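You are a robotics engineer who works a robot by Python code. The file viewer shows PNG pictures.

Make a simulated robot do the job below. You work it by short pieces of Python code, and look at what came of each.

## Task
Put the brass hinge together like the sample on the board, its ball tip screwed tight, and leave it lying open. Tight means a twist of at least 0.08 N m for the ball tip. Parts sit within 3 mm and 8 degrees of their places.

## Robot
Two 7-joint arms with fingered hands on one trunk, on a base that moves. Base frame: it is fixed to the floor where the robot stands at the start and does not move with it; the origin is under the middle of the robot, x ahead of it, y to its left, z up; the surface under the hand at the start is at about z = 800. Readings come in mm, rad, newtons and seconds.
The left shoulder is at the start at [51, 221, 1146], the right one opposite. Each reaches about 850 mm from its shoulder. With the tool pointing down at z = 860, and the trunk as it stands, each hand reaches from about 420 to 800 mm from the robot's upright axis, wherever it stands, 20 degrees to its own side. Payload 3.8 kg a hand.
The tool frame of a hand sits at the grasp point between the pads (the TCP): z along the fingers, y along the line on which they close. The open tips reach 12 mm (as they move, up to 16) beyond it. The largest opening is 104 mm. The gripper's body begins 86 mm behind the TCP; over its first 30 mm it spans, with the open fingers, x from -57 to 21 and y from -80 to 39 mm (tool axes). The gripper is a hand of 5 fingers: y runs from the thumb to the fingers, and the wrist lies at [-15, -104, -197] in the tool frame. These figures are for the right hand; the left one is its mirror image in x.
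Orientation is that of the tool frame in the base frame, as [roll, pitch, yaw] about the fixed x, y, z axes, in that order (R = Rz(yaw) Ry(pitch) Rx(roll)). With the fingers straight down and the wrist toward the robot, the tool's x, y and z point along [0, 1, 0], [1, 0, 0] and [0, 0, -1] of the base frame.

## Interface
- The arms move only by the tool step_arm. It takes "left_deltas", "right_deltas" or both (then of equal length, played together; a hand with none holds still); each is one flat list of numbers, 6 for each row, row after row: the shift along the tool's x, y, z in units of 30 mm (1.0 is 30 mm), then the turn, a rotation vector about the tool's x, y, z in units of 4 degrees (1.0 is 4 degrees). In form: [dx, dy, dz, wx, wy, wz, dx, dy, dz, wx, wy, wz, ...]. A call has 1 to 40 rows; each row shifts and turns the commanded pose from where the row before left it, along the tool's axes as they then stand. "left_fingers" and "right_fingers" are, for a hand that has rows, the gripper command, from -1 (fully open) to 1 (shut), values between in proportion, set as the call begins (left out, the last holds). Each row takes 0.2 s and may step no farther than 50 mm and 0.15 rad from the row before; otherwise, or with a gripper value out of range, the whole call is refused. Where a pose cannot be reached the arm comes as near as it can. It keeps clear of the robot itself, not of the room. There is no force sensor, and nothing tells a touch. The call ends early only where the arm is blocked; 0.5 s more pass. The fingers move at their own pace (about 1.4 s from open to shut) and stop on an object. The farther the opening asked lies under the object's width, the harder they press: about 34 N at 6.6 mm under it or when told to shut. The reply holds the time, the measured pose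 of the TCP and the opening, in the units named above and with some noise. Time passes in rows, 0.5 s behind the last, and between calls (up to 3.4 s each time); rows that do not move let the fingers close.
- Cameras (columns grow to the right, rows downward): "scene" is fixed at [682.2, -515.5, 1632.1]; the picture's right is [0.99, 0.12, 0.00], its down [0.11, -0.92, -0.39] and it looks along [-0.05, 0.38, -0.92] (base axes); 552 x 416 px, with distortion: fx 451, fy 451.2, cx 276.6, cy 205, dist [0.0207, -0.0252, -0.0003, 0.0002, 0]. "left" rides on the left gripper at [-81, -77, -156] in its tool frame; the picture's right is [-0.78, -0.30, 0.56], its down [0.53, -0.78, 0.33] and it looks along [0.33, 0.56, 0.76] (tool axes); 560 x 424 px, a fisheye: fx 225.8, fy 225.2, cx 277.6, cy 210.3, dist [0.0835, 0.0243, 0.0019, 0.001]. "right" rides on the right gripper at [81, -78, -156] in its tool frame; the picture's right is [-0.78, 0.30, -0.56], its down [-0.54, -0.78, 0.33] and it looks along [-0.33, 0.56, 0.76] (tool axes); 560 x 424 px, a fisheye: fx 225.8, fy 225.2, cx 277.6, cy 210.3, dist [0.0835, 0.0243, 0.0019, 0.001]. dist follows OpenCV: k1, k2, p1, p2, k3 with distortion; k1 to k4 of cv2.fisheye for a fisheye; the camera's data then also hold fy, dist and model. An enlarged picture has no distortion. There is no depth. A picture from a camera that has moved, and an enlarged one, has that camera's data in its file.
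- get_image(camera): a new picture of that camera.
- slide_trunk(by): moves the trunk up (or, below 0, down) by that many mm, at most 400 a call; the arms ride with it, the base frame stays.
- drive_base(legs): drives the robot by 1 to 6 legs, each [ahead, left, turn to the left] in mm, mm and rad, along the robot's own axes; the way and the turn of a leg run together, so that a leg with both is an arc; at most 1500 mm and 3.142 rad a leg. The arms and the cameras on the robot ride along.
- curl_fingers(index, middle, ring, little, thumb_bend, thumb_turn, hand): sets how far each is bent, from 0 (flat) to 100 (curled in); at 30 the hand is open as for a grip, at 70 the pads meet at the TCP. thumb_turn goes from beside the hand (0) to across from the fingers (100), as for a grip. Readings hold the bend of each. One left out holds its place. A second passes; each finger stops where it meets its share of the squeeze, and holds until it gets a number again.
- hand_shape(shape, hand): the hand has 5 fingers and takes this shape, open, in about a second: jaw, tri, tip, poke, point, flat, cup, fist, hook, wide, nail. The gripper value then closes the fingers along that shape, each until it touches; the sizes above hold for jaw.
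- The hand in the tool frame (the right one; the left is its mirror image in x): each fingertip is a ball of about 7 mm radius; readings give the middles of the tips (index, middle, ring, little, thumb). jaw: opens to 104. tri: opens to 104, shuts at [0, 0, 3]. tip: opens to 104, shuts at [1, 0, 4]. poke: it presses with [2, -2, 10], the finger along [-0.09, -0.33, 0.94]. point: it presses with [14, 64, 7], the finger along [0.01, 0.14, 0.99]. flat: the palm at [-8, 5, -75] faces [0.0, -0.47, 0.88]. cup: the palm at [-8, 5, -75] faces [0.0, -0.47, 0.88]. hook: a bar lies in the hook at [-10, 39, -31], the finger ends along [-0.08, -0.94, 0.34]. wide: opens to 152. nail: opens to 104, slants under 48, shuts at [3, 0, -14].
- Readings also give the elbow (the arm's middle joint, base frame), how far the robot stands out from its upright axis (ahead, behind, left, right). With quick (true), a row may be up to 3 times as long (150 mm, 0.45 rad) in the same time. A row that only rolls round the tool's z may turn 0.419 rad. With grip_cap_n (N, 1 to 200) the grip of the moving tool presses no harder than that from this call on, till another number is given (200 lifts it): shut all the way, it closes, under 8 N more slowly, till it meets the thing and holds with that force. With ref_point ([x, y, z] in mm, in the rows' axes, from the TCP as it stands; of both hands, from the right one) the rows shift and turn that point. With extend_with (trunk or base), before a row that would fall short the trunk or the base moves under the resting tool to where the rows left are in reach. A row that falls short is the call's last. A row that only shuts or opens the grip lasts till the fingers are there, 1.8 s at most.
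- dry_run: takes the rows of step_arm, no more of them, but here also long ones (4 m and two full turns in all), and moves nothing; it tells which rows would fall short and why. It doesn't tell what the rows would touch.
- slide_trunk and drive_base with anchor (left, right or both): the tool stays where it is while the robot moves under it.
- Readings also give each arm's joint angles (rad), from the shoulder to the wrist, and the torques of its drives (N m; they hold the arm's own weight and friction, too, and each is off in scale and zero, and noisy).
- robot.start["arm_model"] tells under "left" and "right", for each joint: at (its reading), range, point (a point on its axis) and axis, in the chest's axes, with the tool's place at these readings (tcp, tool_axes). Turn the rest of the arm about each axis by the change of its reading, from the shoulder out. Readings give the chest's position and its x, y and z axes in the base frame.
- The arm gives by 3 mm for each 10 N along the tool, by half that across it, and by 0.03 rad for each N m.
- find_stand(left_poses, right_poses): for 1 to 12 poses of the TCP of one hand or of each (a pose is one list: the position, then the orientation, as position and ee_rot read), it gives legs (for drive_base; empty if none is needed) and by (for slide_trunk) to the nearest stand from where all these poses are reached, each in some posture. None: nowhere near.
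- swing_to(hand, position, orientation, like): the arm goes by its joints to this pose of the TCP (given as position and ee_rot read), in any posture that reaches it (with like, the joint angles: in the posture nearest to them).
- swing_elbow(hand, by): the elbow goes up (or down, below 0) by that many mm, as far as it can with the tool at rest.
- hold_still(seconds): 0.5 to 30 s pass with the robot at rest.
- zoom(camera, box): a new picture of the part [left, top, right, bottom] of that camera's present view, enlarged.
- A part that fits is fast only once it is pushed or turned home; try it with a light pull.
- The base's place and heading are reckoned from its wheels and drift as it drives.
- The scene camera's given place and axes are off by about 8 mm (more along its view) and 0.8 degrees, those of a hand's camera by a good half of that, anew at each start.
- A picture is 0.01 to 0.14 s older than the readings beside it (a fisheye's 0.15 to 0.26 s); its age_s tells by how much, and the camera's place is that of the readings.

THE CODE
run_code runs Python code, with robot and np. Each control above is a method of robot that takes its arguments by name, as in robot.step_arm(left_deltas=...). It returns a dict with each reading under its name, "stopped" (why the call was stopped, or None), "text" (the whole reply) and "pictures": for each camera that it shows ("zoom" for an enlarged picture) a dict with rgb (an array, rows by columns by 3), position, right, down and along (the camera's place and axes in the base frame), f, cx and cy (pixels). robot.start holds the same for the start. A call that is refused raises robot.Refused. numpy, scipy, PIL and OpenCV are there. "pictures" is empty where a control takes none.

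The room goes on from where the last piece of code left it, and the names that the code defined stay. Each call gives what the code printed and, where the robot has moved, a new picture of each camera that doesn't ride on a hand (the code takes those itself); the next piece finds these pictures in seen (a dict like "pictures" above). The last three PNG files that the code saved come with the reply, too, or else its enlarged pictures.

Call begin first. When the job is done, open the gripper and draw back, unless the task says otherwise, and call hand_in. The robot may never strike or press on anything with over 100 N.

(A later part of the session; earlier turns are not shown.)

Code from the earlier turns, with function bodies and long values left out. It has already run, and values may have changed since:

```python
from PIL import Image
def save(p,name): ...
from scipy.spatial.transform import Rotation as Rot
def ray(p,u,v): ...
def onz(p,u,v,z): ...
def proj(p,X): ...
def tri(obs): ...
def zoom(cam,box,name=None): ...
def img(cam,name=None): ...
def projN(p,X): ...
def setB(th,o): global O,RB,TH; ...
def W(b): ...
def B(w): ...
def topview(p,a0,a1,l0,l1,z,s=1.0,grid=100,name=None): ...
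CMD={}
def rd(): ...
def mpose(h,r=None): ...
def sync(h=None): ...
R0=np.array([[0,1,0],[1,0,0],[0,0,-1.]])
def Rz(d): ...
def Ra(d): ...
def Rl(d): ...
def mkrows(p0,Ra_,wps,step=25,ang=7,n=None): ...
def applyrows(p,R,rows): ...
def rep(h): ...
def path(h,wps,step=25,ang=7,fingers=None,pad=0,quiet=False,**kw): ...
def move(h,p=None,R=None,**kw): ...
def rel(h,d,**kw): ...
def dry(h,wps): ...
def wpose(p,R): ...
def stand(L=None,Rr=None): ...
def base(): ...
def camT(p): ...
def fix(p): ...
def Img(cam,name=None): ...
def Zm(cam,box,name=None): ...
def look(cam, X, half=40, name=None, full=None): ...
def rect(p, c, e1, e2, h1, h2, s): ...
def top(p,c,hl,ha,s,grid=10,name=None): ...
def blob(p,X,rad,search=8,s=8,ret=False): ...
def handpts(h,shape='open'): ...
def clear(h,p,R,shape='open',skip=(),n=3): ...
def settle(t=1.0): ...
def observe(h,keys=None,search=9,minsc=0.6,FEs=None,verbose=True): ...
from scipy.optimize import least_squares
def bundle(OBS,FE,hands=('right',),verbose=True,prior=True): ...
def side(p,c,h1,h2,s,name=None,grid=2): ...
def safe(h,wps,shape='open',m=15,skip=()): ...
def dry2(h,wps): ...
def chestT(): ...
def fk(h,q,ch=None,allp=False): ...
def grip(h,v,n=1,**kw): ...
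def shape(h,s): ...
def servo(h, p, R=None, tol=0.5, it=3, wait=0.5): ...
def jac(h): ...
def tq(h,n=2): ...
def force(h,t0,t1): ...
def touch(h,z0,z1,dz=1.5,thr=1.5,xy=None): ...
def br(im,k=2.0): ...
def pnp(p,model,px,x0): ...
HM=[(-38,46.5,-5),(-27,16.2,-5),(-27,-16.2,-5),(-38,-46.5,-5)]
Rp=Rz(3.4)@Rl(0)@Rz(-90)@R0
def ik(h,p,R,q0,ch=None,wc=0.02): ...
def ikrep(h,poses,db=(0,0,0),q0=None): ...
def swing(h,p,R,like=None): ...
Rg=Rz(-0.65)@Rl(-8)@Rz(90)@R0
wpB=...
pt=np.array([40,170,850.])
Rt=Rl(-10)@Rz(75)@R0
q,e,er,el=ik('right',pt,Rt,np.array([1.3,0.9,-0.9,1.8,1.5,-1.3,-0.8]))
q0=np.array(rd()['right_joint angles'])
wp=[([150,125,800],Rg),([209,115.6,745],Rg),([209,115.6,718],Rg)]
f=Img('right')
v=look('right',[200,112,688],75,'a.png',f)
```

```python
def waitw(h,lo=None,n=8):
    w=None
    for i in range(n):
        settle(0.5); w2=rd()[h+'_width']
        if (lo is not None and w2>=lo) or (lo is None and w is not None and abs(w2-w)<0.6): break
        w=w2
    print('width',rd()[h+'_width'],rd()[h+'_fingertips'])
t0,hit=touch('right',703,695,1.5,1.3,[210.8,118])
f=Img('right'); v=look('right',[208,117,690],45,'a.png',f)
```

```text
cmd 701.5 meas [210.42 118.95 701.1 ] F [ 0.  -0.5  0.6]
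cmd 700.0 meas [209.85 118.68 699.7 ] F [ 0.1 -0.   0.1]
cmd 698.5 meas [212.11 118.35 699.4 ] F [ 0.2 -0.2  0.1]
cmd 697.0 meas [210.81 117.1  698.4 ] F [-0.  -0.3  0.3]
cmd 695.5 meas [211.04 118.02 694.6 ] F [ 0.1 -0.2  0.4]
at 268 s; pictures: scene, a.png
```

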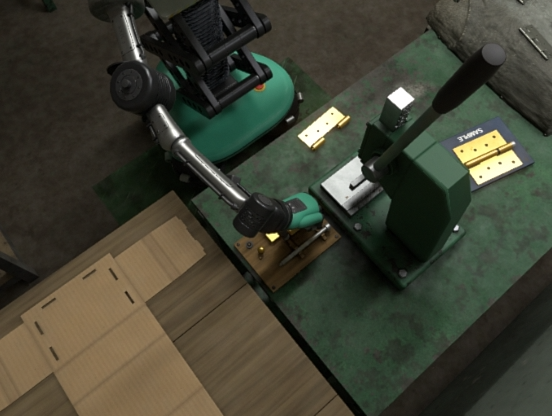

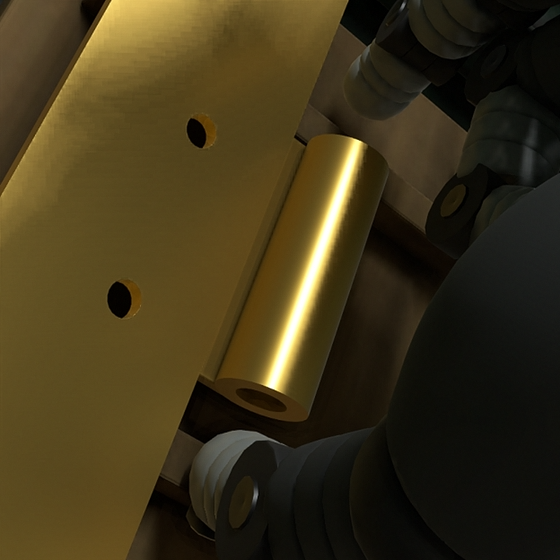

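```python
move('right',[210.8,118,696.5]); 
grip('right',1,grip_cap_n=32); waitw('right'); rep('right'); t1=tq('right'); print(force('right',t0,t1))
f=Img('right'); v1=look('right',[200,117,690],70,None,f)
rel('right',[0,0,12],step=4); t1=tq('right'); print(force('right',t0,t1),rd()['right_width'],rd()['right_fingertips'])
f=Img('right'); v2=look('right',[200,117,702],70,None,f)
Image.fromarray(br(np.hstack([v1['rgb'],v2['rgb']]),1.3)).save('a.png')
```

```text
right pos [209.7  118.25 695.6 ] err [-1.1   0.25 -0.9 ] rot err deg [-0.21 -0.13 -0.09] w 61.2 elbow [-132.    7.  915.] q [ 1.53  0.49 -1.    0.69  1.7  -1.38 -1.57]
grip 1 w 50.3 bend [53.0, 94.0, 96.0, 97.0, 48.0, 100.0] tips [[0.0, 28.1, 4.7], [-9.3, -3.9, -48.5], [-25.2, -6.9, -56.2], [-36.0, -7.4, -61.7], [-0.5, -39.5, 2.5]]
width 50.3 [[0.0, 28.1, 4.7], [-9.1, -4.1, -50.5], [-24.7, -6.9, -58.4], [-35.9, -8.2, -63.9], [-0.5, -39.5, 2.5]]
right pos [209.56 118.4  697.2 ] err [-1.24  0.4   0.7 ] rot err deg [-0.38 -0.19  0.06] w 50.3 elbow [-132.    5.  912.] q [ 1.54  0.48 -1.    0.68  1.7  -1.38 -1.57]
[-0.09 -0.59  1.54]
right pos [211.65 116.38 709.4 ] err [ 0.85 -1.62  0.9 ] rot err deg [-0.2   0.04 -0.03] w 39.9 elbow [-135.    7.  919.] q [ 1.55  0.49 -0.99  0.7   1.7  -1.39 -1.56]
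[-0.06 -0.48 -0.75] 37.8 [[0.6, 21.8, 3.0], [-9.4, -2.4, -53.6], [-25.2, -5.7, -61.3], [-36.8, -6.7, -67.0], [1.7, -30.2, 3.4]]
at 273 s; pictures: scene, a.png
```

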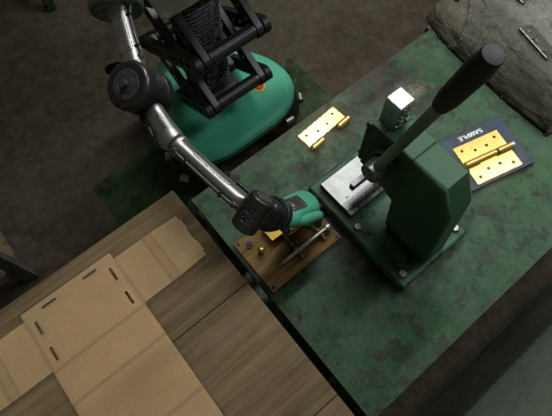

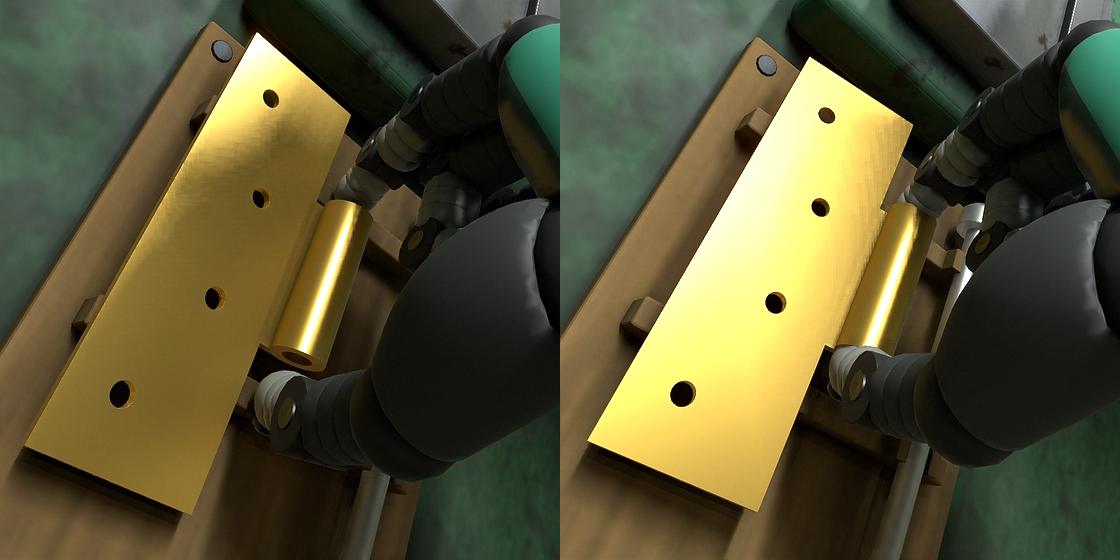

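```python
rel('right',[-3,0,16],step=4); t1=tq('right'); print(force('right',t0,t1),rd()['right_width'],rd()['right_fingertips'])
f=Img('right'); v1=look('right',[197,117,712],70,None,f)
settle(2); print(rd()['right_width'],rd()['right_fingertips'])
f=Img('right'); v2=look('right',[205,115,720],35,None,f)
Image.fromarray(br(np.hstack([v1['rgb'],v2['rgb']]),1.3)).save('a.png')
Zm('scene',[240,180,340,280],'c.png');
```

```text
right pos [208.07 118.07 724.  ] err [ 0.27  0.07 -0.5 ] rot err deg [-0.32  0.04 -0.05] w 33.8 elbow [-134.   -3.  921.] q [ 1.55  0.52 -0.98  0.76  1.7  -1.41 -1.51]
[ 0.   -0.41 -1.39] 31.9 [[0.9, 22.1, 3.2], [-9.6, -2.4, -59.1], [-25.2, -5.2, -64.7], [-36.5, -5.7, -70.2], [1.2, -29.4, 3.1]]
32.0 [[0.9, 22.1, 3.2], [-9.6, -2.4, -59.1], [-25.3, -3.7, -64.9], [-36.5, -5.7, -70.2], [1.0, -29.3, 3.4]]
at 278 s; pictures: scene, a.png, c.png
```

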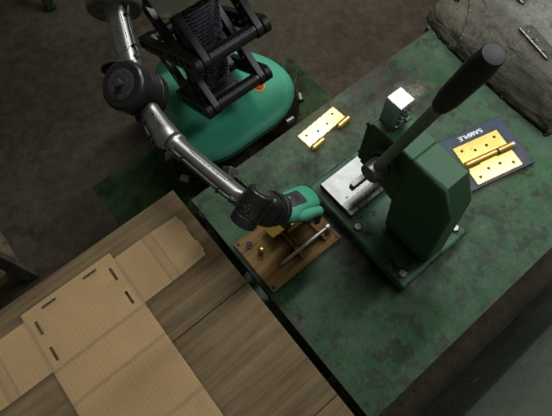

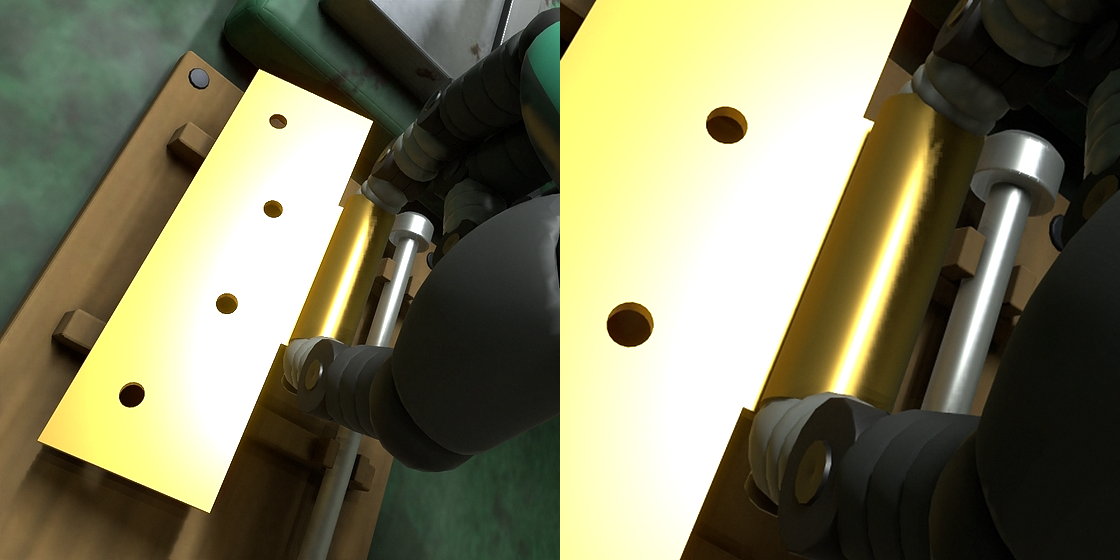

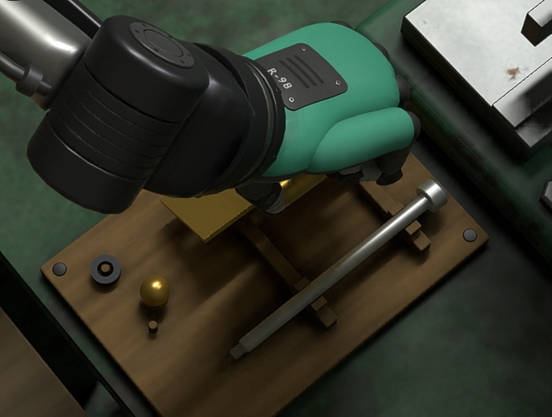

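```python
path('right',[([203,118,745],Rg),([195,118,765],Rg),([85,150,760],Rg)],step=10); print(rd()['right_width'],rd()['right_fingertips'])
f=Img('right'); v=look('right',CMD['right'][0]+[-15,0,-18],80,'a.png',f)
```

```text
right pos [ 84.86 150.36 762.8 ] err [-0.14  0.36  2.8 ] rot err deg [ 0.03  0.09 -0.11] w 31.9 elbow [-220. -101.  915.] q [ 1.37  0.96 -0.97  1.64  1.77 -1.28 -1.08]
31.9 [[-0.1, 20.4, 3.2], [-9.6, -2.4, -59.1], [-25.3, -3.7, -64.9], [-36.5, -5.7, -70.2], [0.3, -27.3, 3.2]]
at 282 s; pictures: scene, a.png
```

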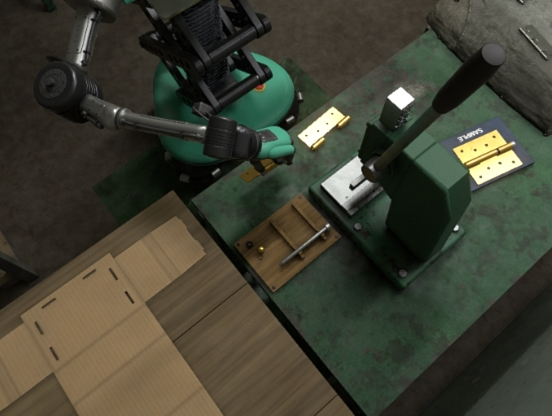

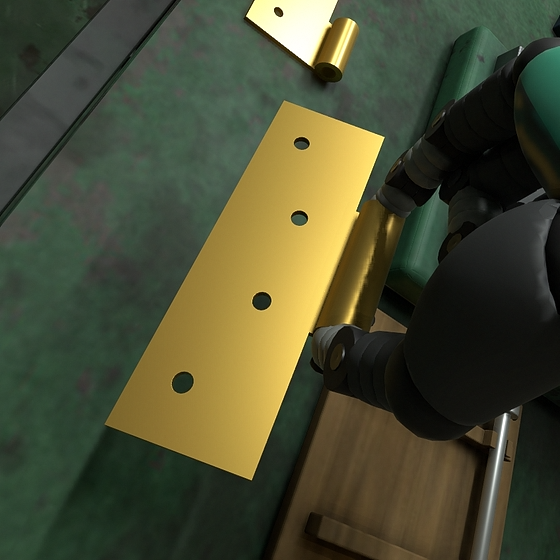

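```python
t,Rm,e=pnp(v,HM+[(-52.5,63.5,-5),(-52.5,-63.5,-5),(-9,63.5,-5),(-9,-63.5,-5)],[(301.5,143),(299.5,218),(261.5,300.5),(182.5,382),(284,101),(105,425),(384,136),(252,480)],np.r_[85,148,755,0,-0.6,0])
print(t,Rot.from_matrix(Rm).as_euler('yxz',degrees=True),e)
pT,RT=mpose('right'); HOLD=(RT.T@(t-pT),RT.T@Rm); print(HOLD[0])
wp=[([70,170,762],Rz(45)@R0),([70,180,762],Rz(-20)@R0),([75,200,755],Rp),([80,338,750],Rp)]
safe('right',wp,shape='c')
if dry2('right',wp+[([95,340,680],Rp)]):
    path('right',wp,step=18,ang=6); print(rd()['right_width'])
f=Img('right'); v=look('right',CMD['right'][0]+[5,0,-40],95,'a.png',f)
g=Img('left'); look('left',CMD['right'][0]+[5,0,-40],95,'b.png',g);
```

```text
[ 84.46 147.2  758.84] [-34.18  -1.21  -1.28] 1.0484479718100204
[ 0.9  -3.17  3.87]
clearance (26, 'cam', 'phead', [78.0, 269.0, 752.0])
40 rows: every row is in reach
right pos [ 78.92 338.38 750.9 ] err [-1.08  0.38  0.9 ] rot err deg [-0.16  0.16 -0.01] w 31.7 elbow [ -98.  163. 1018.] q [ 1.99 -0.04 -1.85  1.15  1.47 -1.93  2.64]
31.7
at 290 s; pictures: scene, a.png, b.png
```

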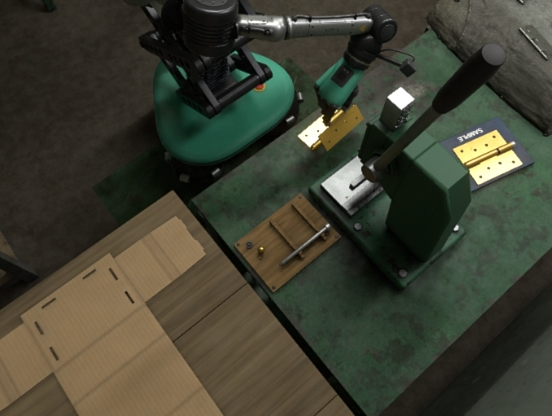

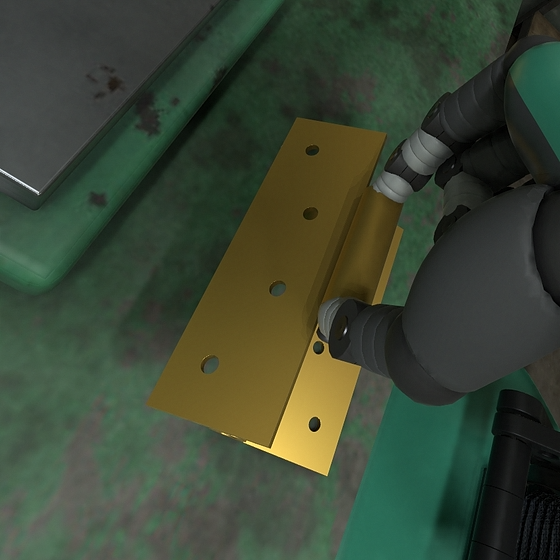

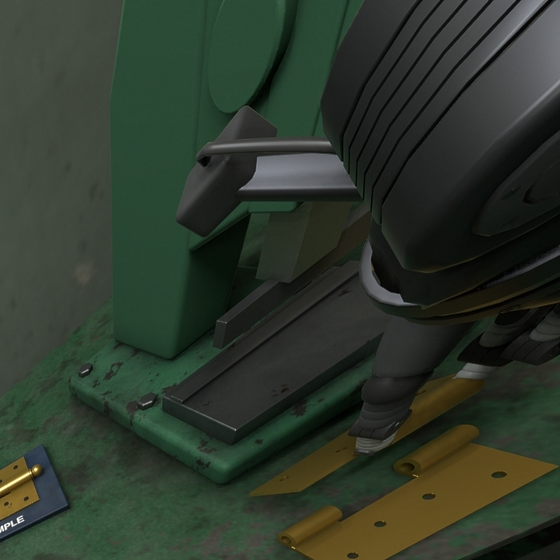

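```python
t,Rm,e=pnp(v,HM+[(-52.5,63.5,-5),(-52.5,-63.5,-5),(-9,63.5,-5),(-9,-63.5,-5)],[(312,150),(310.5,213),(277,288.5),(210,364),(296,117),(148,404),(387,132),(271,447)],np.r_[80,340,745,Rot.from_matrix(Rz(183)@Rl(-34)).as_rotvec()])
print(t,Rot.from_matrix(Rm).as_euler('yxz',degrees=True),e)
kc=t+Rm@[0,2.6,0]; off=kc-mpose('right')[0]; print('knuckle centre',kc,'offset',off)
for q in [(-52.5,63.5,-8),(-52.5,-63.5,-8)]: print(t+Rm@q)
```

```text
[ 76.52 343.31 747.31] [ -41.01   -1.66 -176.82] 1.7438655750332828
knuckle centre [ 76.66 340.71 747.24] offset [-2.26  2.33 -3.66]
[114.29 283.01 705.01]
[107.24 409.76 708.68]
at 290 s; pictures: none, as the robot has not moved
```

```python
path('right',[([103,339.7,735],Rp),([105,339.7,716],Rp)],step=8); t0=tq('right')
for a_,z in ((101,704),(98,694),(96.5,687),(96,683),(96,681),(96,679.5)):
    move('right',[a_,339.7,z],step=3,quiet=True); t1=tq('right'); F=force('right',t0,t1); print(z,mpose('right')[0],F.round(1),rd()['right_width'])
    if F[2]>3.6: break
f=Img('right'); v=look('right',[95,342,672],85,'a.png',f); top(v,[90,342,670],80,75,6,10,'b.png');
g=Img('left'); look('left',[90,342,672],70,'c.png',g);
```

```text
right pos [104.58 341.28 717.1 ] err [-0.42  1.58  1.1 ] rot err deg [ 0.08  0.12 -0.01] w 31.7 elbow [-102.  178.  971.] q [ 1.84 -0.1  -1.75  0.95  1.25 -1.93  2.53]
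704 [101.34 342.05 706.8 ] [-0.4 -1.   3. ] 31.5
694 [ 98.19 340.28 695.9 ] [ 0.7 -0.2  2.7] 32.2
687 [ 96.71 340.38 689.3 ] [1.  0.3 2.9] 32.2
683 [ 96.82 338.82 685.  ] [ 0.9 -0.5  2.7] 32.2
681 [ 96.27 339.53 683.9 ] [ 0.9 -0.1  3.1] 32.4
679.5 [ 96.84 339.95 682.2 ] [ 1.3 -0.6  2.1] 32.4
at 304 s; pictures: scene, a.png, b.png, c.png
```

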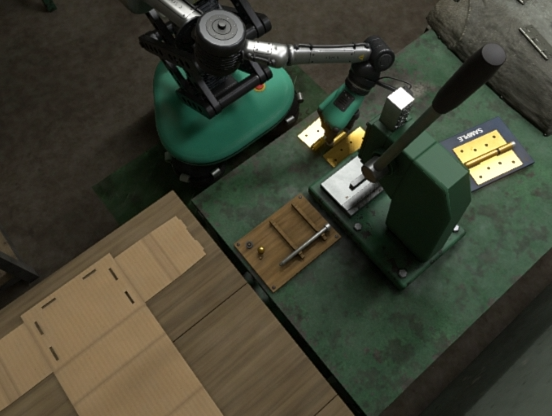

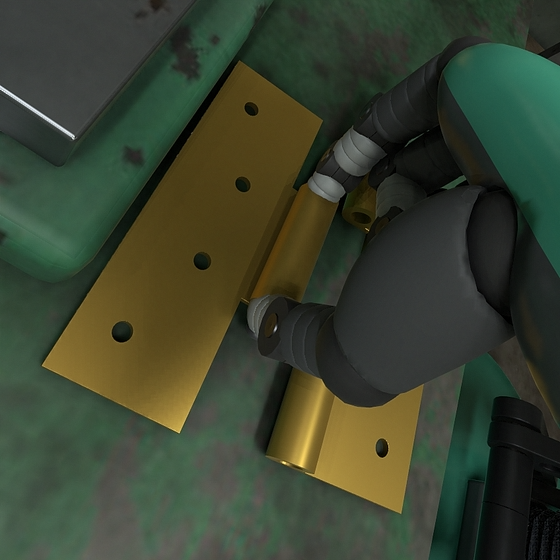

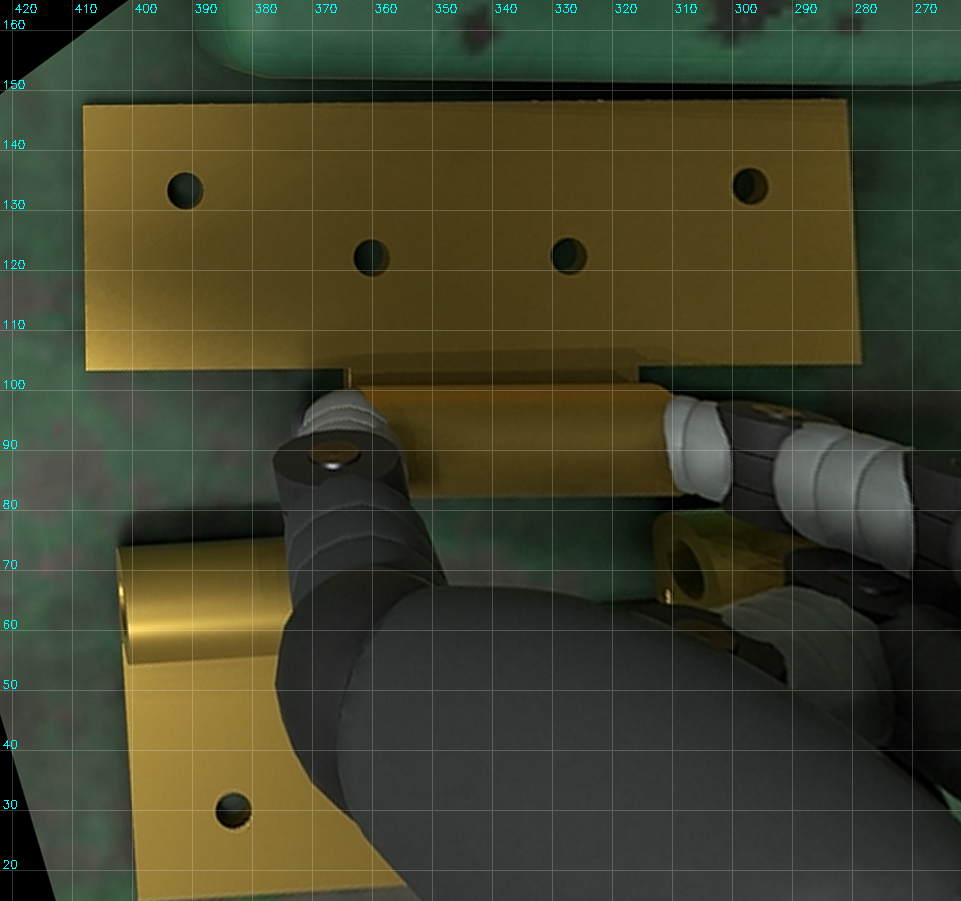

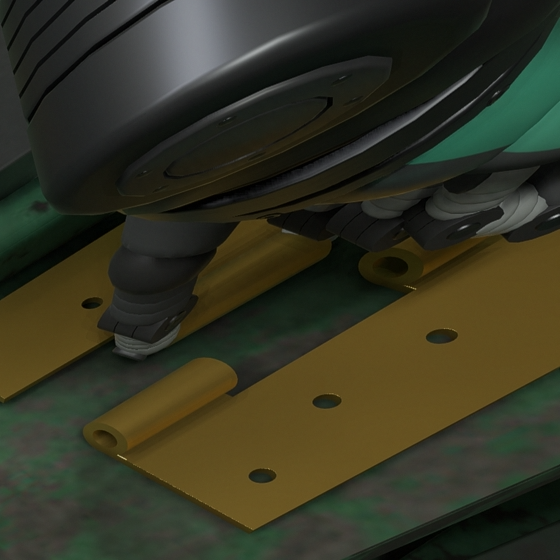

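```python
Rp2=Rz(2.6)@Rp
move('right',[91,337.5,679.5],Rp2,step=2,ang=1)
for z in (678,677,676):
    move('right',[91,337.5,z],quiet=True); t1=tq('right'); F=force('right',t0,t1); print(z,mpose('right')[0],F.round(1),rd()['right_width'])
    if F[2]>3.6: break
f=Img('right'); v=look('right',[95,342,672],85,'a.png',f); top(v,[90,342,670],80,75,6,10,'b.png');
```

```text
right pos [ 92.85 338.19 681.  ] err [1.85 0.69 1.5 ] rot err deg [-0.19 -0.19 -0.03] w 32.4 elbow [-102.  166.  947.] q [ 1.73 -0.06 -1.71  1.04  1.13 -1.92  2.55]
678 [ 92.88 336.42 680.6 ] [ 0.6 -1.6  1.3] 32.0
677 [ 92.75 336.99 679.5 ] [ 0.5 -1.2  4.1] 32.0
at 308 s; pictures: scene, a.png, b.png
```

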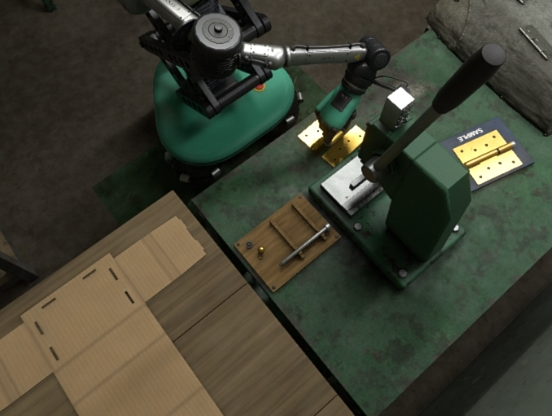

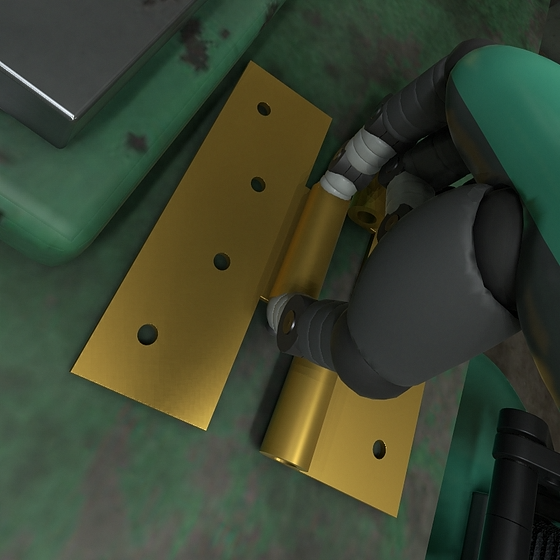

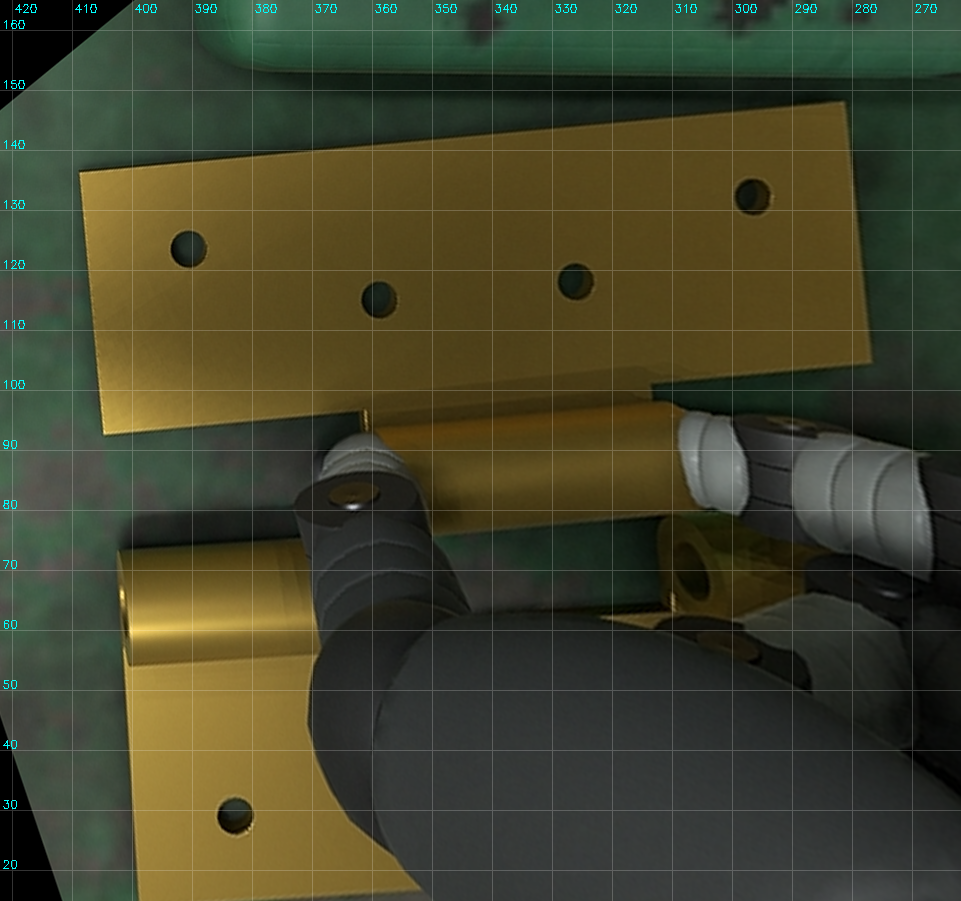

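```python
move('right',[91.5,337.5,678.5],quiet=True)
grip('right',-0.2); waitw('right',lo=58)
```

```text
grip -0.2 w 63.4 bend [45.0, 93.0, 95.0, 97.0, 45.0, 100.0] tips [[0.9, 38.1, 4.2], [-8.9, -3.8, -47.7], [-24.7, -6.4, -56.1], [-36.3, -8.6, -63.3], [-0.3, -40.4, 2.9]]
width 62.8 [[0.9, 38.1, 4.2], [-8.9, -3.8, -47.7], [-25.3, -6.8, -54.9], [-35.7, -8.5, -62.2], [0.3, -38.8, 3.2]]
at 310 s; pictures: scene
```

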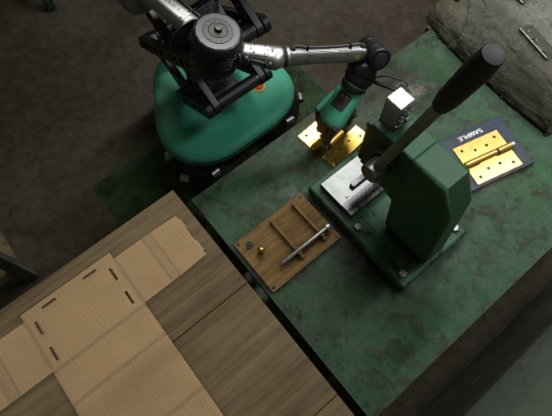

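```python
rel('right',[0,0,28],step=6,quiet=True)
wp=[([55,310,750],Rp),([50,300,755],R0),([60,300,745],R0)]
safe('right',wp,shape='c'); dry2('right',wp); path('right',wp); shape('right','tri'); grip('right',0.35); settle(1)
HM=[(-38.1,46.75,-5),(-26.85,16.25,-5),(-26.85,-16.25,-5),(-38.1,-46.75,-5)]
EDG={'A':[((-52.4,-62),(-52.4,62)),((-51,63.5),(-12,63.5)),((-51,-63.5),(-12,-63.5)),((-9,-25),(-9,25))],
     'B':[((-52.4,-62),(-52.4,62)),((-51,63.5),(-11,63.5)),((-51,-63.5),(-11,-63.5)),((-9,-62),(-9,-25)),((-9,30),(-9,62))]}
def leafpts(pose,P):
    a,l_,yaw,z=pose; P=np.array(P,float); return np.array([a,l_,z+5])+P@Rz(yaw).T
def fitleaf(p,pose,search=4,fixz=None,verbose=True):
    pose=np.array(pose,float); px=[];md=[]
    for h_ in HM:
        X=leafpts(pose,[h_])[0]; uv=proj(p,X)
        if not(8<uv[0]<p['rgb'].shape[1]-8 and 8<uv[1]<p['rgb'].shape[0]-8): continue
        b=blob(p,X,2.9,search)
        if b is None or b[1]<0.6 or abs(b[2]/2.9-1)>0.15: continue
        px.append(proj(p,b[0])); md.append(h_)
    if len(px)<2: print('too few holes',len(px)); return None
    fz=fixz if fixz is not None else (pose[3] if len(px)<3 else None)
    def res(x): return (projN(p,leafpts([*x[:3],fz if fz is not None else x[3]],md))-np.array(px)).ravel()
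    s=least_squares(res,pose); x=s.x.copy()
    if fz is not None: x[3]=fz
    if verbose: print('leaf',x,'n',len(px),'res px',np.abs(s.fun).max().round(2))
    return x
def relpose(A_,B_):
    d=Rz(A_[2]).T@np.r_[B_[:2]-A_[:2],0]; return np.r_[d[:2],(B_[2]-180-A_[2]+180)%360-180]
f=Img('right'); v=look('right',[85,342,670],85,'a.png',f); top(v,[85,342,670],80,75,6,10,'b.png')
LA=fitleaf(v,[74,342,3.4,670],7); LB=fitleaf(v,[92,343,185,670],7); print(relpose(LA,LB))
```

```text
clearance (34, 'i', 'bench', [86.0, 334.0, 713.0])
19 rows: every row is in reach
right pos [ 60.94 300.54 745.8 ] err [0.94 0.54 0.8 ] rot err deg [-0.11  0.44  0.02] w 62.8 elbow [-132.  -13. 1049.] q [ 2.13  0.57 -1.97  2.    0.96 -1.2   1.61]
tri None w 95.9 [31.0, 35.0, 95.0, 97.0, 34.0, 97.0] [[8.9, 56.9, 2.9], [-8.5, 52.1, 5.3], [-25.3, -6.8, -54.9], [-35.7, -8.5, -62.2], [-0.3, -60.1, 1.8]]
grip 0.35 w 30.0 bend [57.0, 57.0, 95.0, 96.0, 58.0, 100.0] tips [[8.9, 23.8, 3.3], [-9.3, 23.7, 4.8], [-25.1, -6.4, -55.9], [-36.8, -8.1, -61.9], [0.2, -24.2, 3.4]]
leaf [ 73.81 339.62   3.51 668.99] n 4 res px 0.13
leaf [ 93.36 342.32 185.62 668.6 ] n 4 res px 0.09
[19.68  1.5   2.11]
at 319 s; pictures: scene, a.png, b.png
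```

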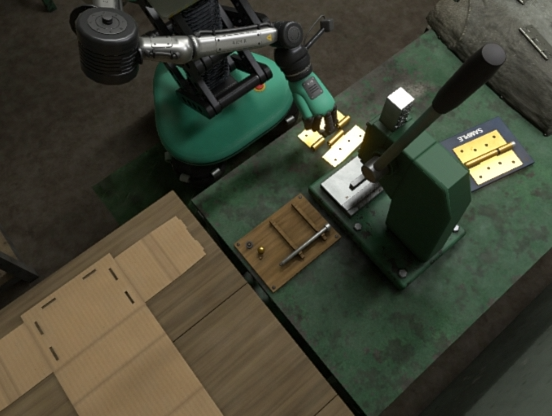

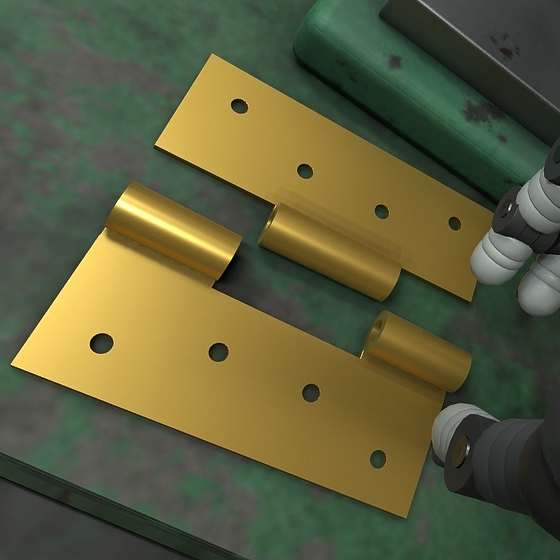

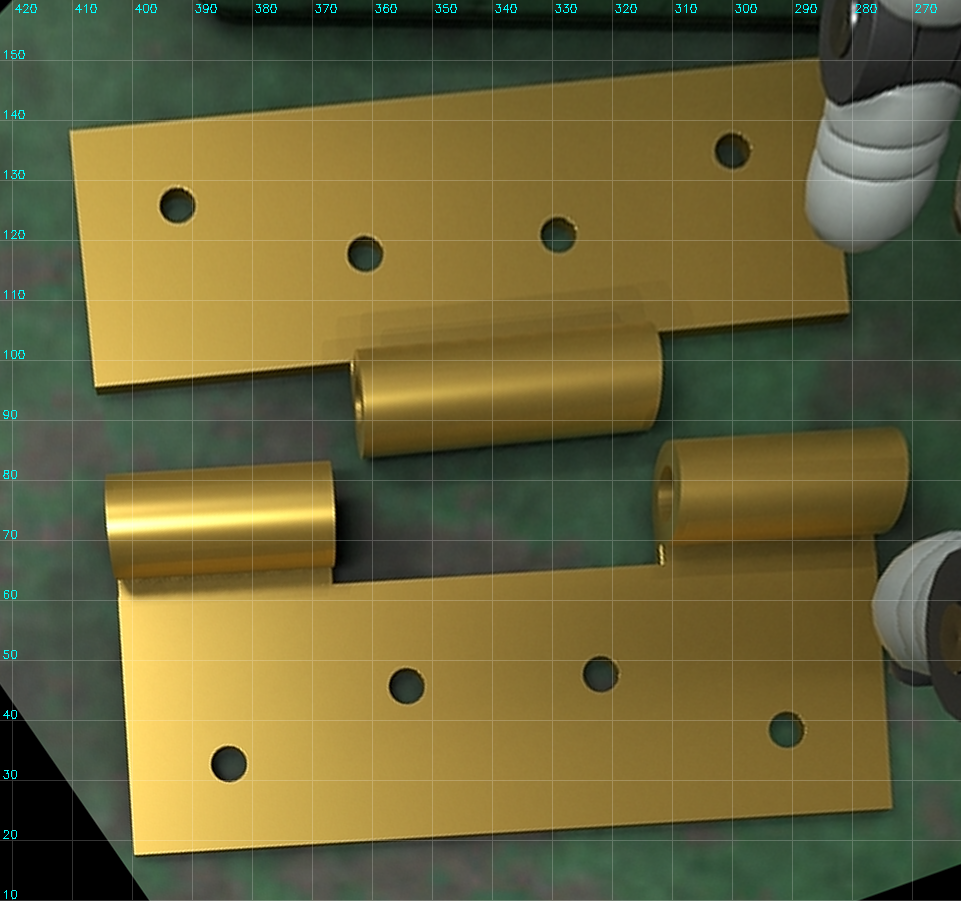

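```python
kc=leafpts(LB,[(0,2.8,0)])[0]; print(kc)
Rk=Rz(5.6)@Rl(4)@R0
grip('right',0.42)
move('right',[kc[0],kc[1],700],Rk,step=15)
t0,hit=touch('right',688,678,1.5,1.3)
print(rd()['right_fingertips'])
f=Img('right'); v=look('right',[85,342,672],70,'a.png',f)
LA=fitleaf(v,LA,4); LB=fitleaf(v,LB,4); print(relpose(LA,LB))
```

```text
[ 93.64 339.53 673.6 ]
grip 0.42 w 28.3 bend [60.0, 61.0, 96.0, 97.0, 60.0, 100.0] tips [[8.7, 19.7, 3.7], [-8.4, 20.2, 3.5], [-25.1, -6.4, -55.9], [-35.9, -7.6, -63.1], [0.5, -16.4, 1.8]]
right pos [ 94.23 340.35 702.1 ] err [0.6  0.82 2.1 ] rot err deg [ 0.06 -0.01 -0.02] w 31.5 elbow [-111.   29. 1023.] q [ 2.03  0.4  -1.98  1.73  1.02 -1.06  1.46]
cmd 686.5 meas [ 93.08 339.24 687.5 ] F [ 0.  -0.   0.1]
cmd 685.0 meas [ 92.1  339.97 687.7 ] F [ 0.1  0.1 -0.3]
cmd 683.5 meas [ 93.67 340.36 685.1 ] F [ 0.2  0.1 -0.1]
cmd 682.0 meas [ 94.24 340.63 684.  ] F [-0.1 -0.   0.4]
cmd 680.5 meas [ 94.36 339.5  684.5 ] F [ 0.5 -0.2  3.4]
[[8.1, 20.6, 3.4], [-10.1, 22.3, 3.4], [-25.9, -6.8, -54.7], [-35.7, -8.3, -61.7], [-0.3, -23.4, 3.4]]
leaf [ 74.18 339.46   3.48 670.27] n 4 res px 0.17
leaf [ 94.44 341.81 185.72 668.6 ] n 2 res px 0.27
[20.37  1.11  2.24]
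at 331 s; pictures: scene, a.png
```

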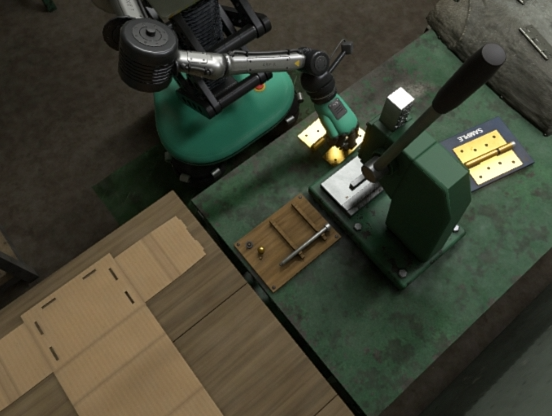

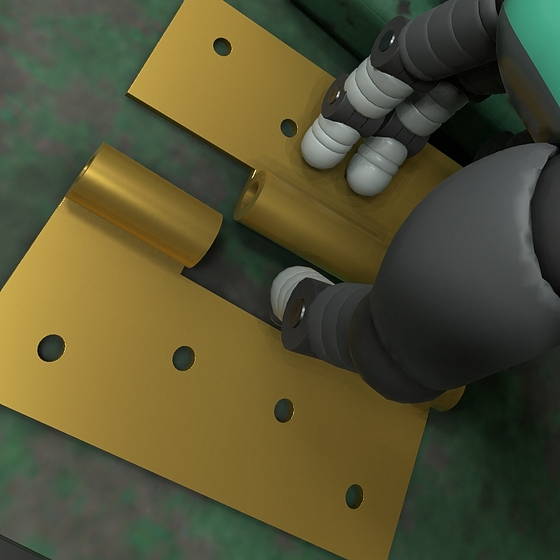

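```python
def both(h='right',half=72,name='a.png',c=None):
    global LA,LB
    f=Img(h); v=look(h,c if c is not None else [LA[0]+5,LA[1]+5,672],half,name,f)
    a=fitleaf(v,LA,5); 
    if a is not None: LA=a
    b=fitleaf(v,[*LB[:3],LA[3]],5,fixz=LA[3])
    if b is not None: LB=b
    print('rel',relpose(LA,LB)); return v
move('right',[kc[0]+0.5,kc[1],683.0],quiet=True)
grip('right',1,grip_cap_n=6); waitw('right'); rep('right'); print(force('right',t0,tq('right')))
v=both()
```

```text
grip 1 w 9.9 bend [68.0, 68.0, 97.0, 98.0, 65.0, 100.0] tips [[9.1, 10.5, 4.2], [-8.0, 10.4, 3.3], [-24.8, -7.3, -58.3], [-36.8, -8.3, -63.3], [-0.2, -14.1, 3.0]]
width 9.6 [[9.2, 9.1, 2.8], [-8.0, 10.4, 3.3], [-25.2, -6.3, -63.3], [-36.1, -6.1, -67.6], [-0.3, -14.8, 2.5]]
right pos [ 93.8  340.08 685.2 ] err [-0.33  0.55  2.2 ] rot err deg [-0.18  0.03 -0.08] w 9.6 elbow [-107.   34. 1014.] q [ 2.    0.39 -1.98  1.7   0.99 -1.04  1.47]
[-0.05  0.77  2.03]
leaf [ 73.91 339.78   3.48 670.42] n 4 res px 0.16
leaf [ 92.89 342.37 185.86 670.42] n 2 res px 0.06
rel [19.1   1.43  2.38]
at 335 s; pictures: scene, a.png
```

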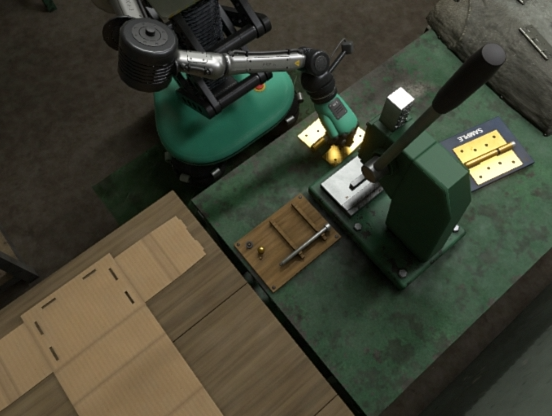

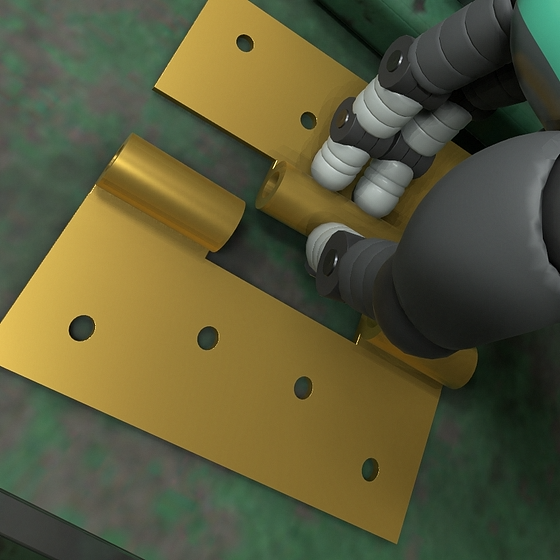

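```python
def slideB(dx,dy,dyaw,h='right'):
    global LB
    d=Rz(LA[2])@np.array([dx,dy,0.]); p,R=CMD[h]
    move(h,p+d,Rz(dyaw)@R,step=2,ang=0.8,quiet=True); settle(1); rep(h)
    LB=LB+np.r_[d[:2],dyaw,0]
slideB(0,1,-2.4); slideB(-9,0,0); print(rd()['right_width'],force('right',t0,tq('right')))
v=both()
```

```text
right pos [ 96.44 340.95 685.8 ] err [2.36 0.42 2.8 ] rot err deg [0.05 0.11 0.09] w 8.6 elbow [-112.   36. 1012.] q [ 1.99  0.39 -1.98  1.7   0.98 -1.07  1.5 ]
right pos [ 86.47 341.35 687.1 ] err [1.38 1.37 4.1 ] rot err deg [0.05 0.05 0.09] w 8.4 elbow [-110.   35. 1010.] q [ 2.    0.4  -1.98  1.74  0.97 -1.08  1.52]
8.4 [1.41 0.67 4.75]
leaf [ 72.73 339.49   3.58 671.57] n 4 res px 0.13
leaf [ 83.96 342.85 180.92 671.57] n 2 res px 0.06
rel [11.42  2.65 -2.66]
at 340 s; pictures: scene, a.png
```

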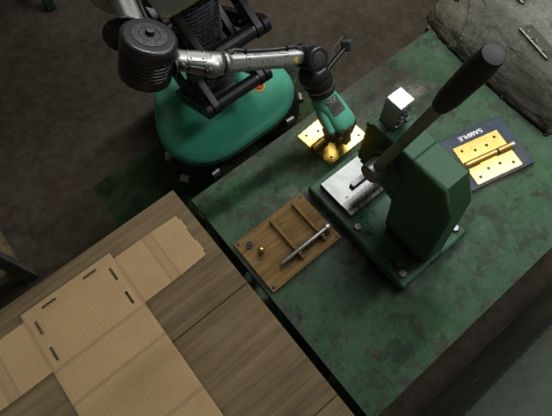

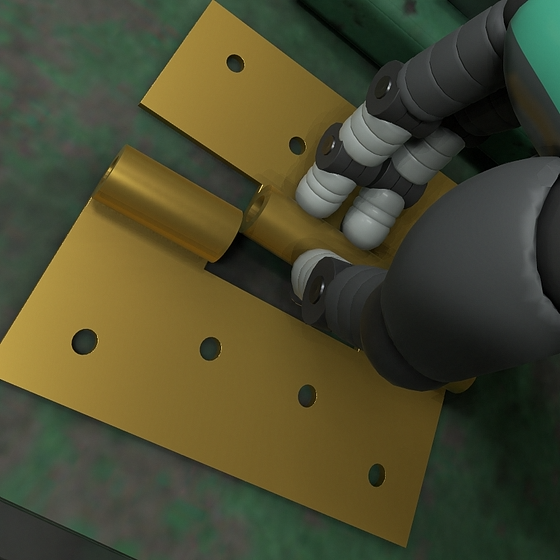

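```python
grip('right',0.42); waitw('right',lo=27); rel('right',[0,0,0.5]); 
RL=Ra(-45)@Rz(-90)@R0
print(RL)
wp=[([60,600,820],Rz(-45)@R0),([100,490,735],RL)]
safe('left',wp); dry2('left',wp)
```

```text
grip 0.42 w 31.1 bend [58.0, 59.0, 96.0, 96.0, 58.0, 100.0] tips [[8.7, 22.4, 3.6], [-9.4, 21.8, 4.5], [-25.3, -5.5, -56.7], [-36.9, -7.7, -61.6], [0.0, -23.2, 2.4]]
width 30.6 [[9.4, 21.8, 3.6], [-9.4, 21.8, 4.5], [-25.6, -6.7, -56.3], [-36.9, -7.7, -61.6], [0.0, -23.2, 2.4]]
right pos [ 83.99 341.04 685.3 ] err [-1.1   1.06  1.8 ] rot err deg [0.05 0.11 0.09] w 30.7 elbow [-108.   35. 1012.] q [ 1.99  0.4  -1.98  1.74  0.97 -1.08  1.53]
[[ 1.    0.    0.  ]
 [ 0.   -0.71 -0.71]
 [-0.    0.71 -0.71]]
clearance (14, 't', 'bench', [100.0, 490.0, 735.0])
Traceback (most recent call last):
  File "code72", line 6, in <module>
    safe('left',wp); dry2('left',wp)
    ~~~~^^^^^^^^^^^
  File "code20", line 16, in safe
    print('clearance',worst); assert worst[0]>=m, 'too close'
                                     ^^^^^^^^^^^
AssertionError: too close
at 343 s; pictures: scene
```

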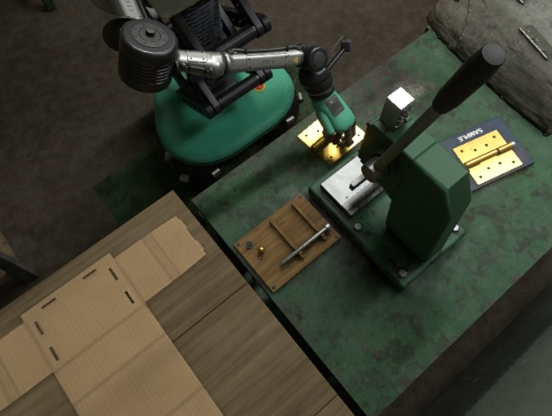

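```python
shape('left','tri'); grip('left',0.5)
wp=[([60,600,820],Rz(-45)@R0),([110,490,725],RL)]
safe('left',wp,shape='c',m=10)
if dry2('left',wp):
    path('left',wp); settle(1)
    g=Img('left','a.png'); sv=look('left',[84,341,685],35,None,g); Image.fromarray(br(sv['rgb'],1.6)).save('b.png')
    im,_=rect(sv,[84,341,690],[-1,0,0],[0,0,-1],45,30,10); Image.fromarray(br(im,1.6)).save('c.png'); print(g['position'])
```

```text
tri None w 101.8 [31.0, 30.0, 93.0, 93.0, 30.0, 97.0] [[-8.5, 57.5, 3.1], [9.7, 58.8, 3.7], [25.1, -7.0, -52.4], [37.2, -8.7, -56.6], [0.2, -59.0, 2.2]]
grip 0.5 w 24.3 bend [59.0, 60.0, 95.0, 96.0, 61.0, 100.0] tips [[-9.4, 19.0, 4.1], [8.8, 19.9, 3.7], [24.3, -7.7, -54.4], [36.1, -9.1, -62.2], [0.1, -20.1, 2.8]]
clearance (32, 'wrist', 'bag', [110.0, 490.0, 725.0])
19 rows: every row is in reach
left pos [111.17 489.47 725.9 ] err [ 1.17 -0.53  0.9 ] rot err deg [-0.13 -0.11 -0.1 ] w 24.3 elbow [-204.  697.  812.] q [ 1.    0.5  -0.37  1.03  2.05 -1.55 -1.55]
[ 28.22 654.45 787.43]
at 350 s; pictures: scene, a.png, b.png, c.png
```

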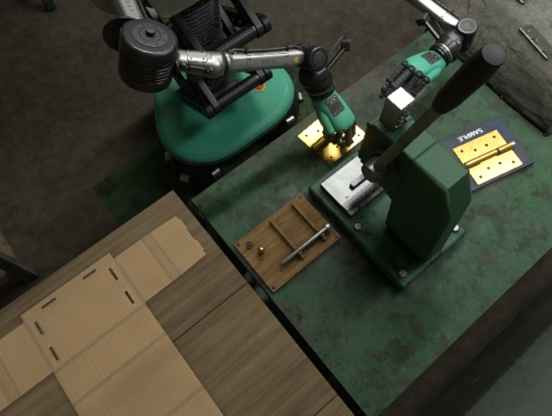

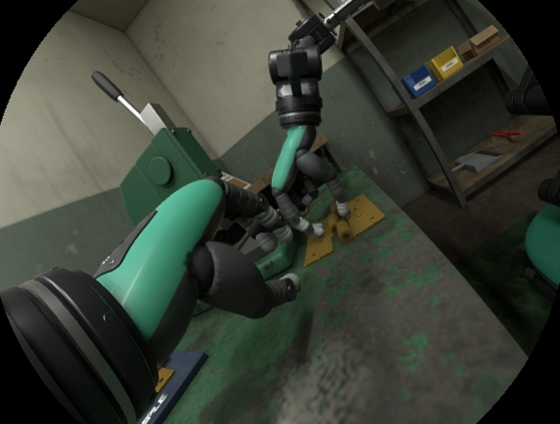

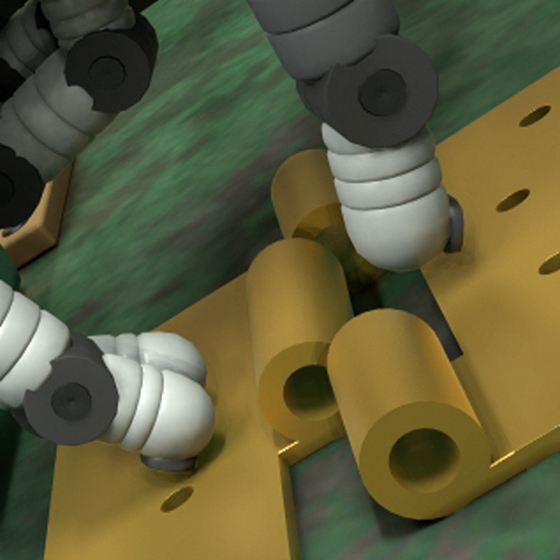

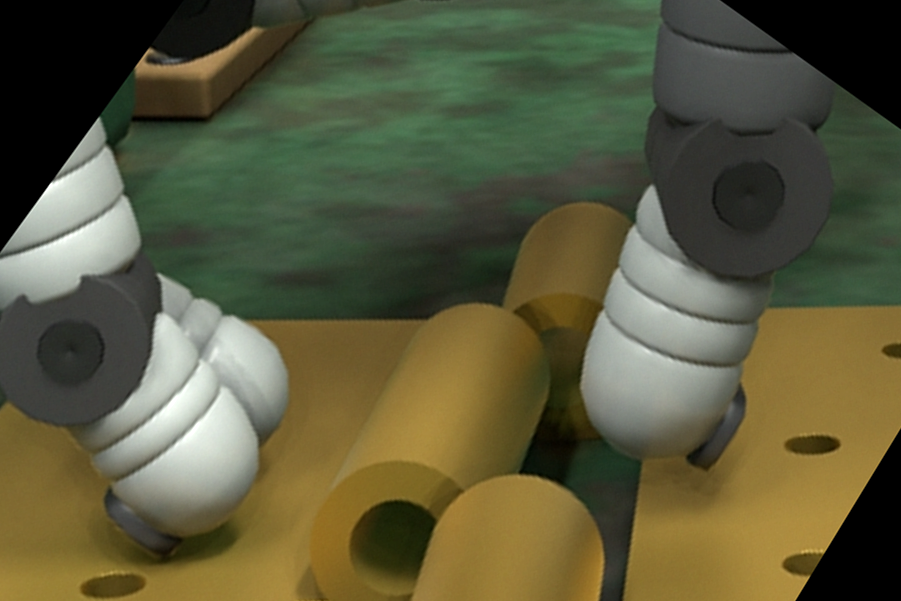

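```python
def sideview(c,half=35,name='c.png',h='left',k=1.5):
    g=Img(h); sv=look(h,c,half,None,g)
    im,_=rect(sv,c,[-1,0,0],[0,0,-1],half*1.2,half*0.8,int(400/half)); 
    if name: Image.fromarray(br(im,k)).save(name)
    return sv
v=both()
move('right',CMD['right'][0]+[0,0,0.3],Rz(4.5)@Rl(0)@R0,quiet=True); settle(0.5); rep('right'); print(rd()['right_fingertips'])
d=Rz(LA[2])@np.array([-1.,0,0])
move('right',CMD['right'][0]+d*12,step=2,quiet=True); settle(0.5); rep('right'); print(force('right',t0,tq('right')))
LB[:2]+=d[:2]*5
v=both(); sideview([76,341,683]);
```

```text
leaf [ 73.15 339.57   3.49 670.25] n 4 res px 0.2
leaf [ 84.31 342.85 180.88 670.25] n 2 res px 0.1
rel [11.34  2.59 -2.61]
right pos [ 84.06 340.97 685.8 ] err [-1.03  0.99  2.  ] rot err deg [ 0.1   0.21 -0.01] w 30.7 elbow [-111.   33. 1013.] q [ 2.    0.41 -2.01  1.79  0.87 -1.07  1.6 ]
[[9.4, 21.8, 3.6], [-9.4, 21.8, 4.5], [-25.6, -6.7, -56.3], [-36.9, -7.7, -61.6], [0.0, -23.2, 2.4]]
right pos [ 72.85 339.35 686.3 ] err [-0.26  0.1   2.5 ] rot err deg [-0.02  0.21 -0.07] w 30.7 elbow [-110.   27. 1017.] q [ 2.01  0.42 -2.01  1.83  0.85 -1.09  1.62]
[0.17 0.29 0.58]
leaf [ 75.28 340.52   3.56 669.41] n 3 res px 0.19
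leaf [ 85.45 343.63 181.24 669.41] n 2 res px 0.07
rel [10.34  2.47 -2.32]
at 354 s; pictures: scene, a.png, c.png
```

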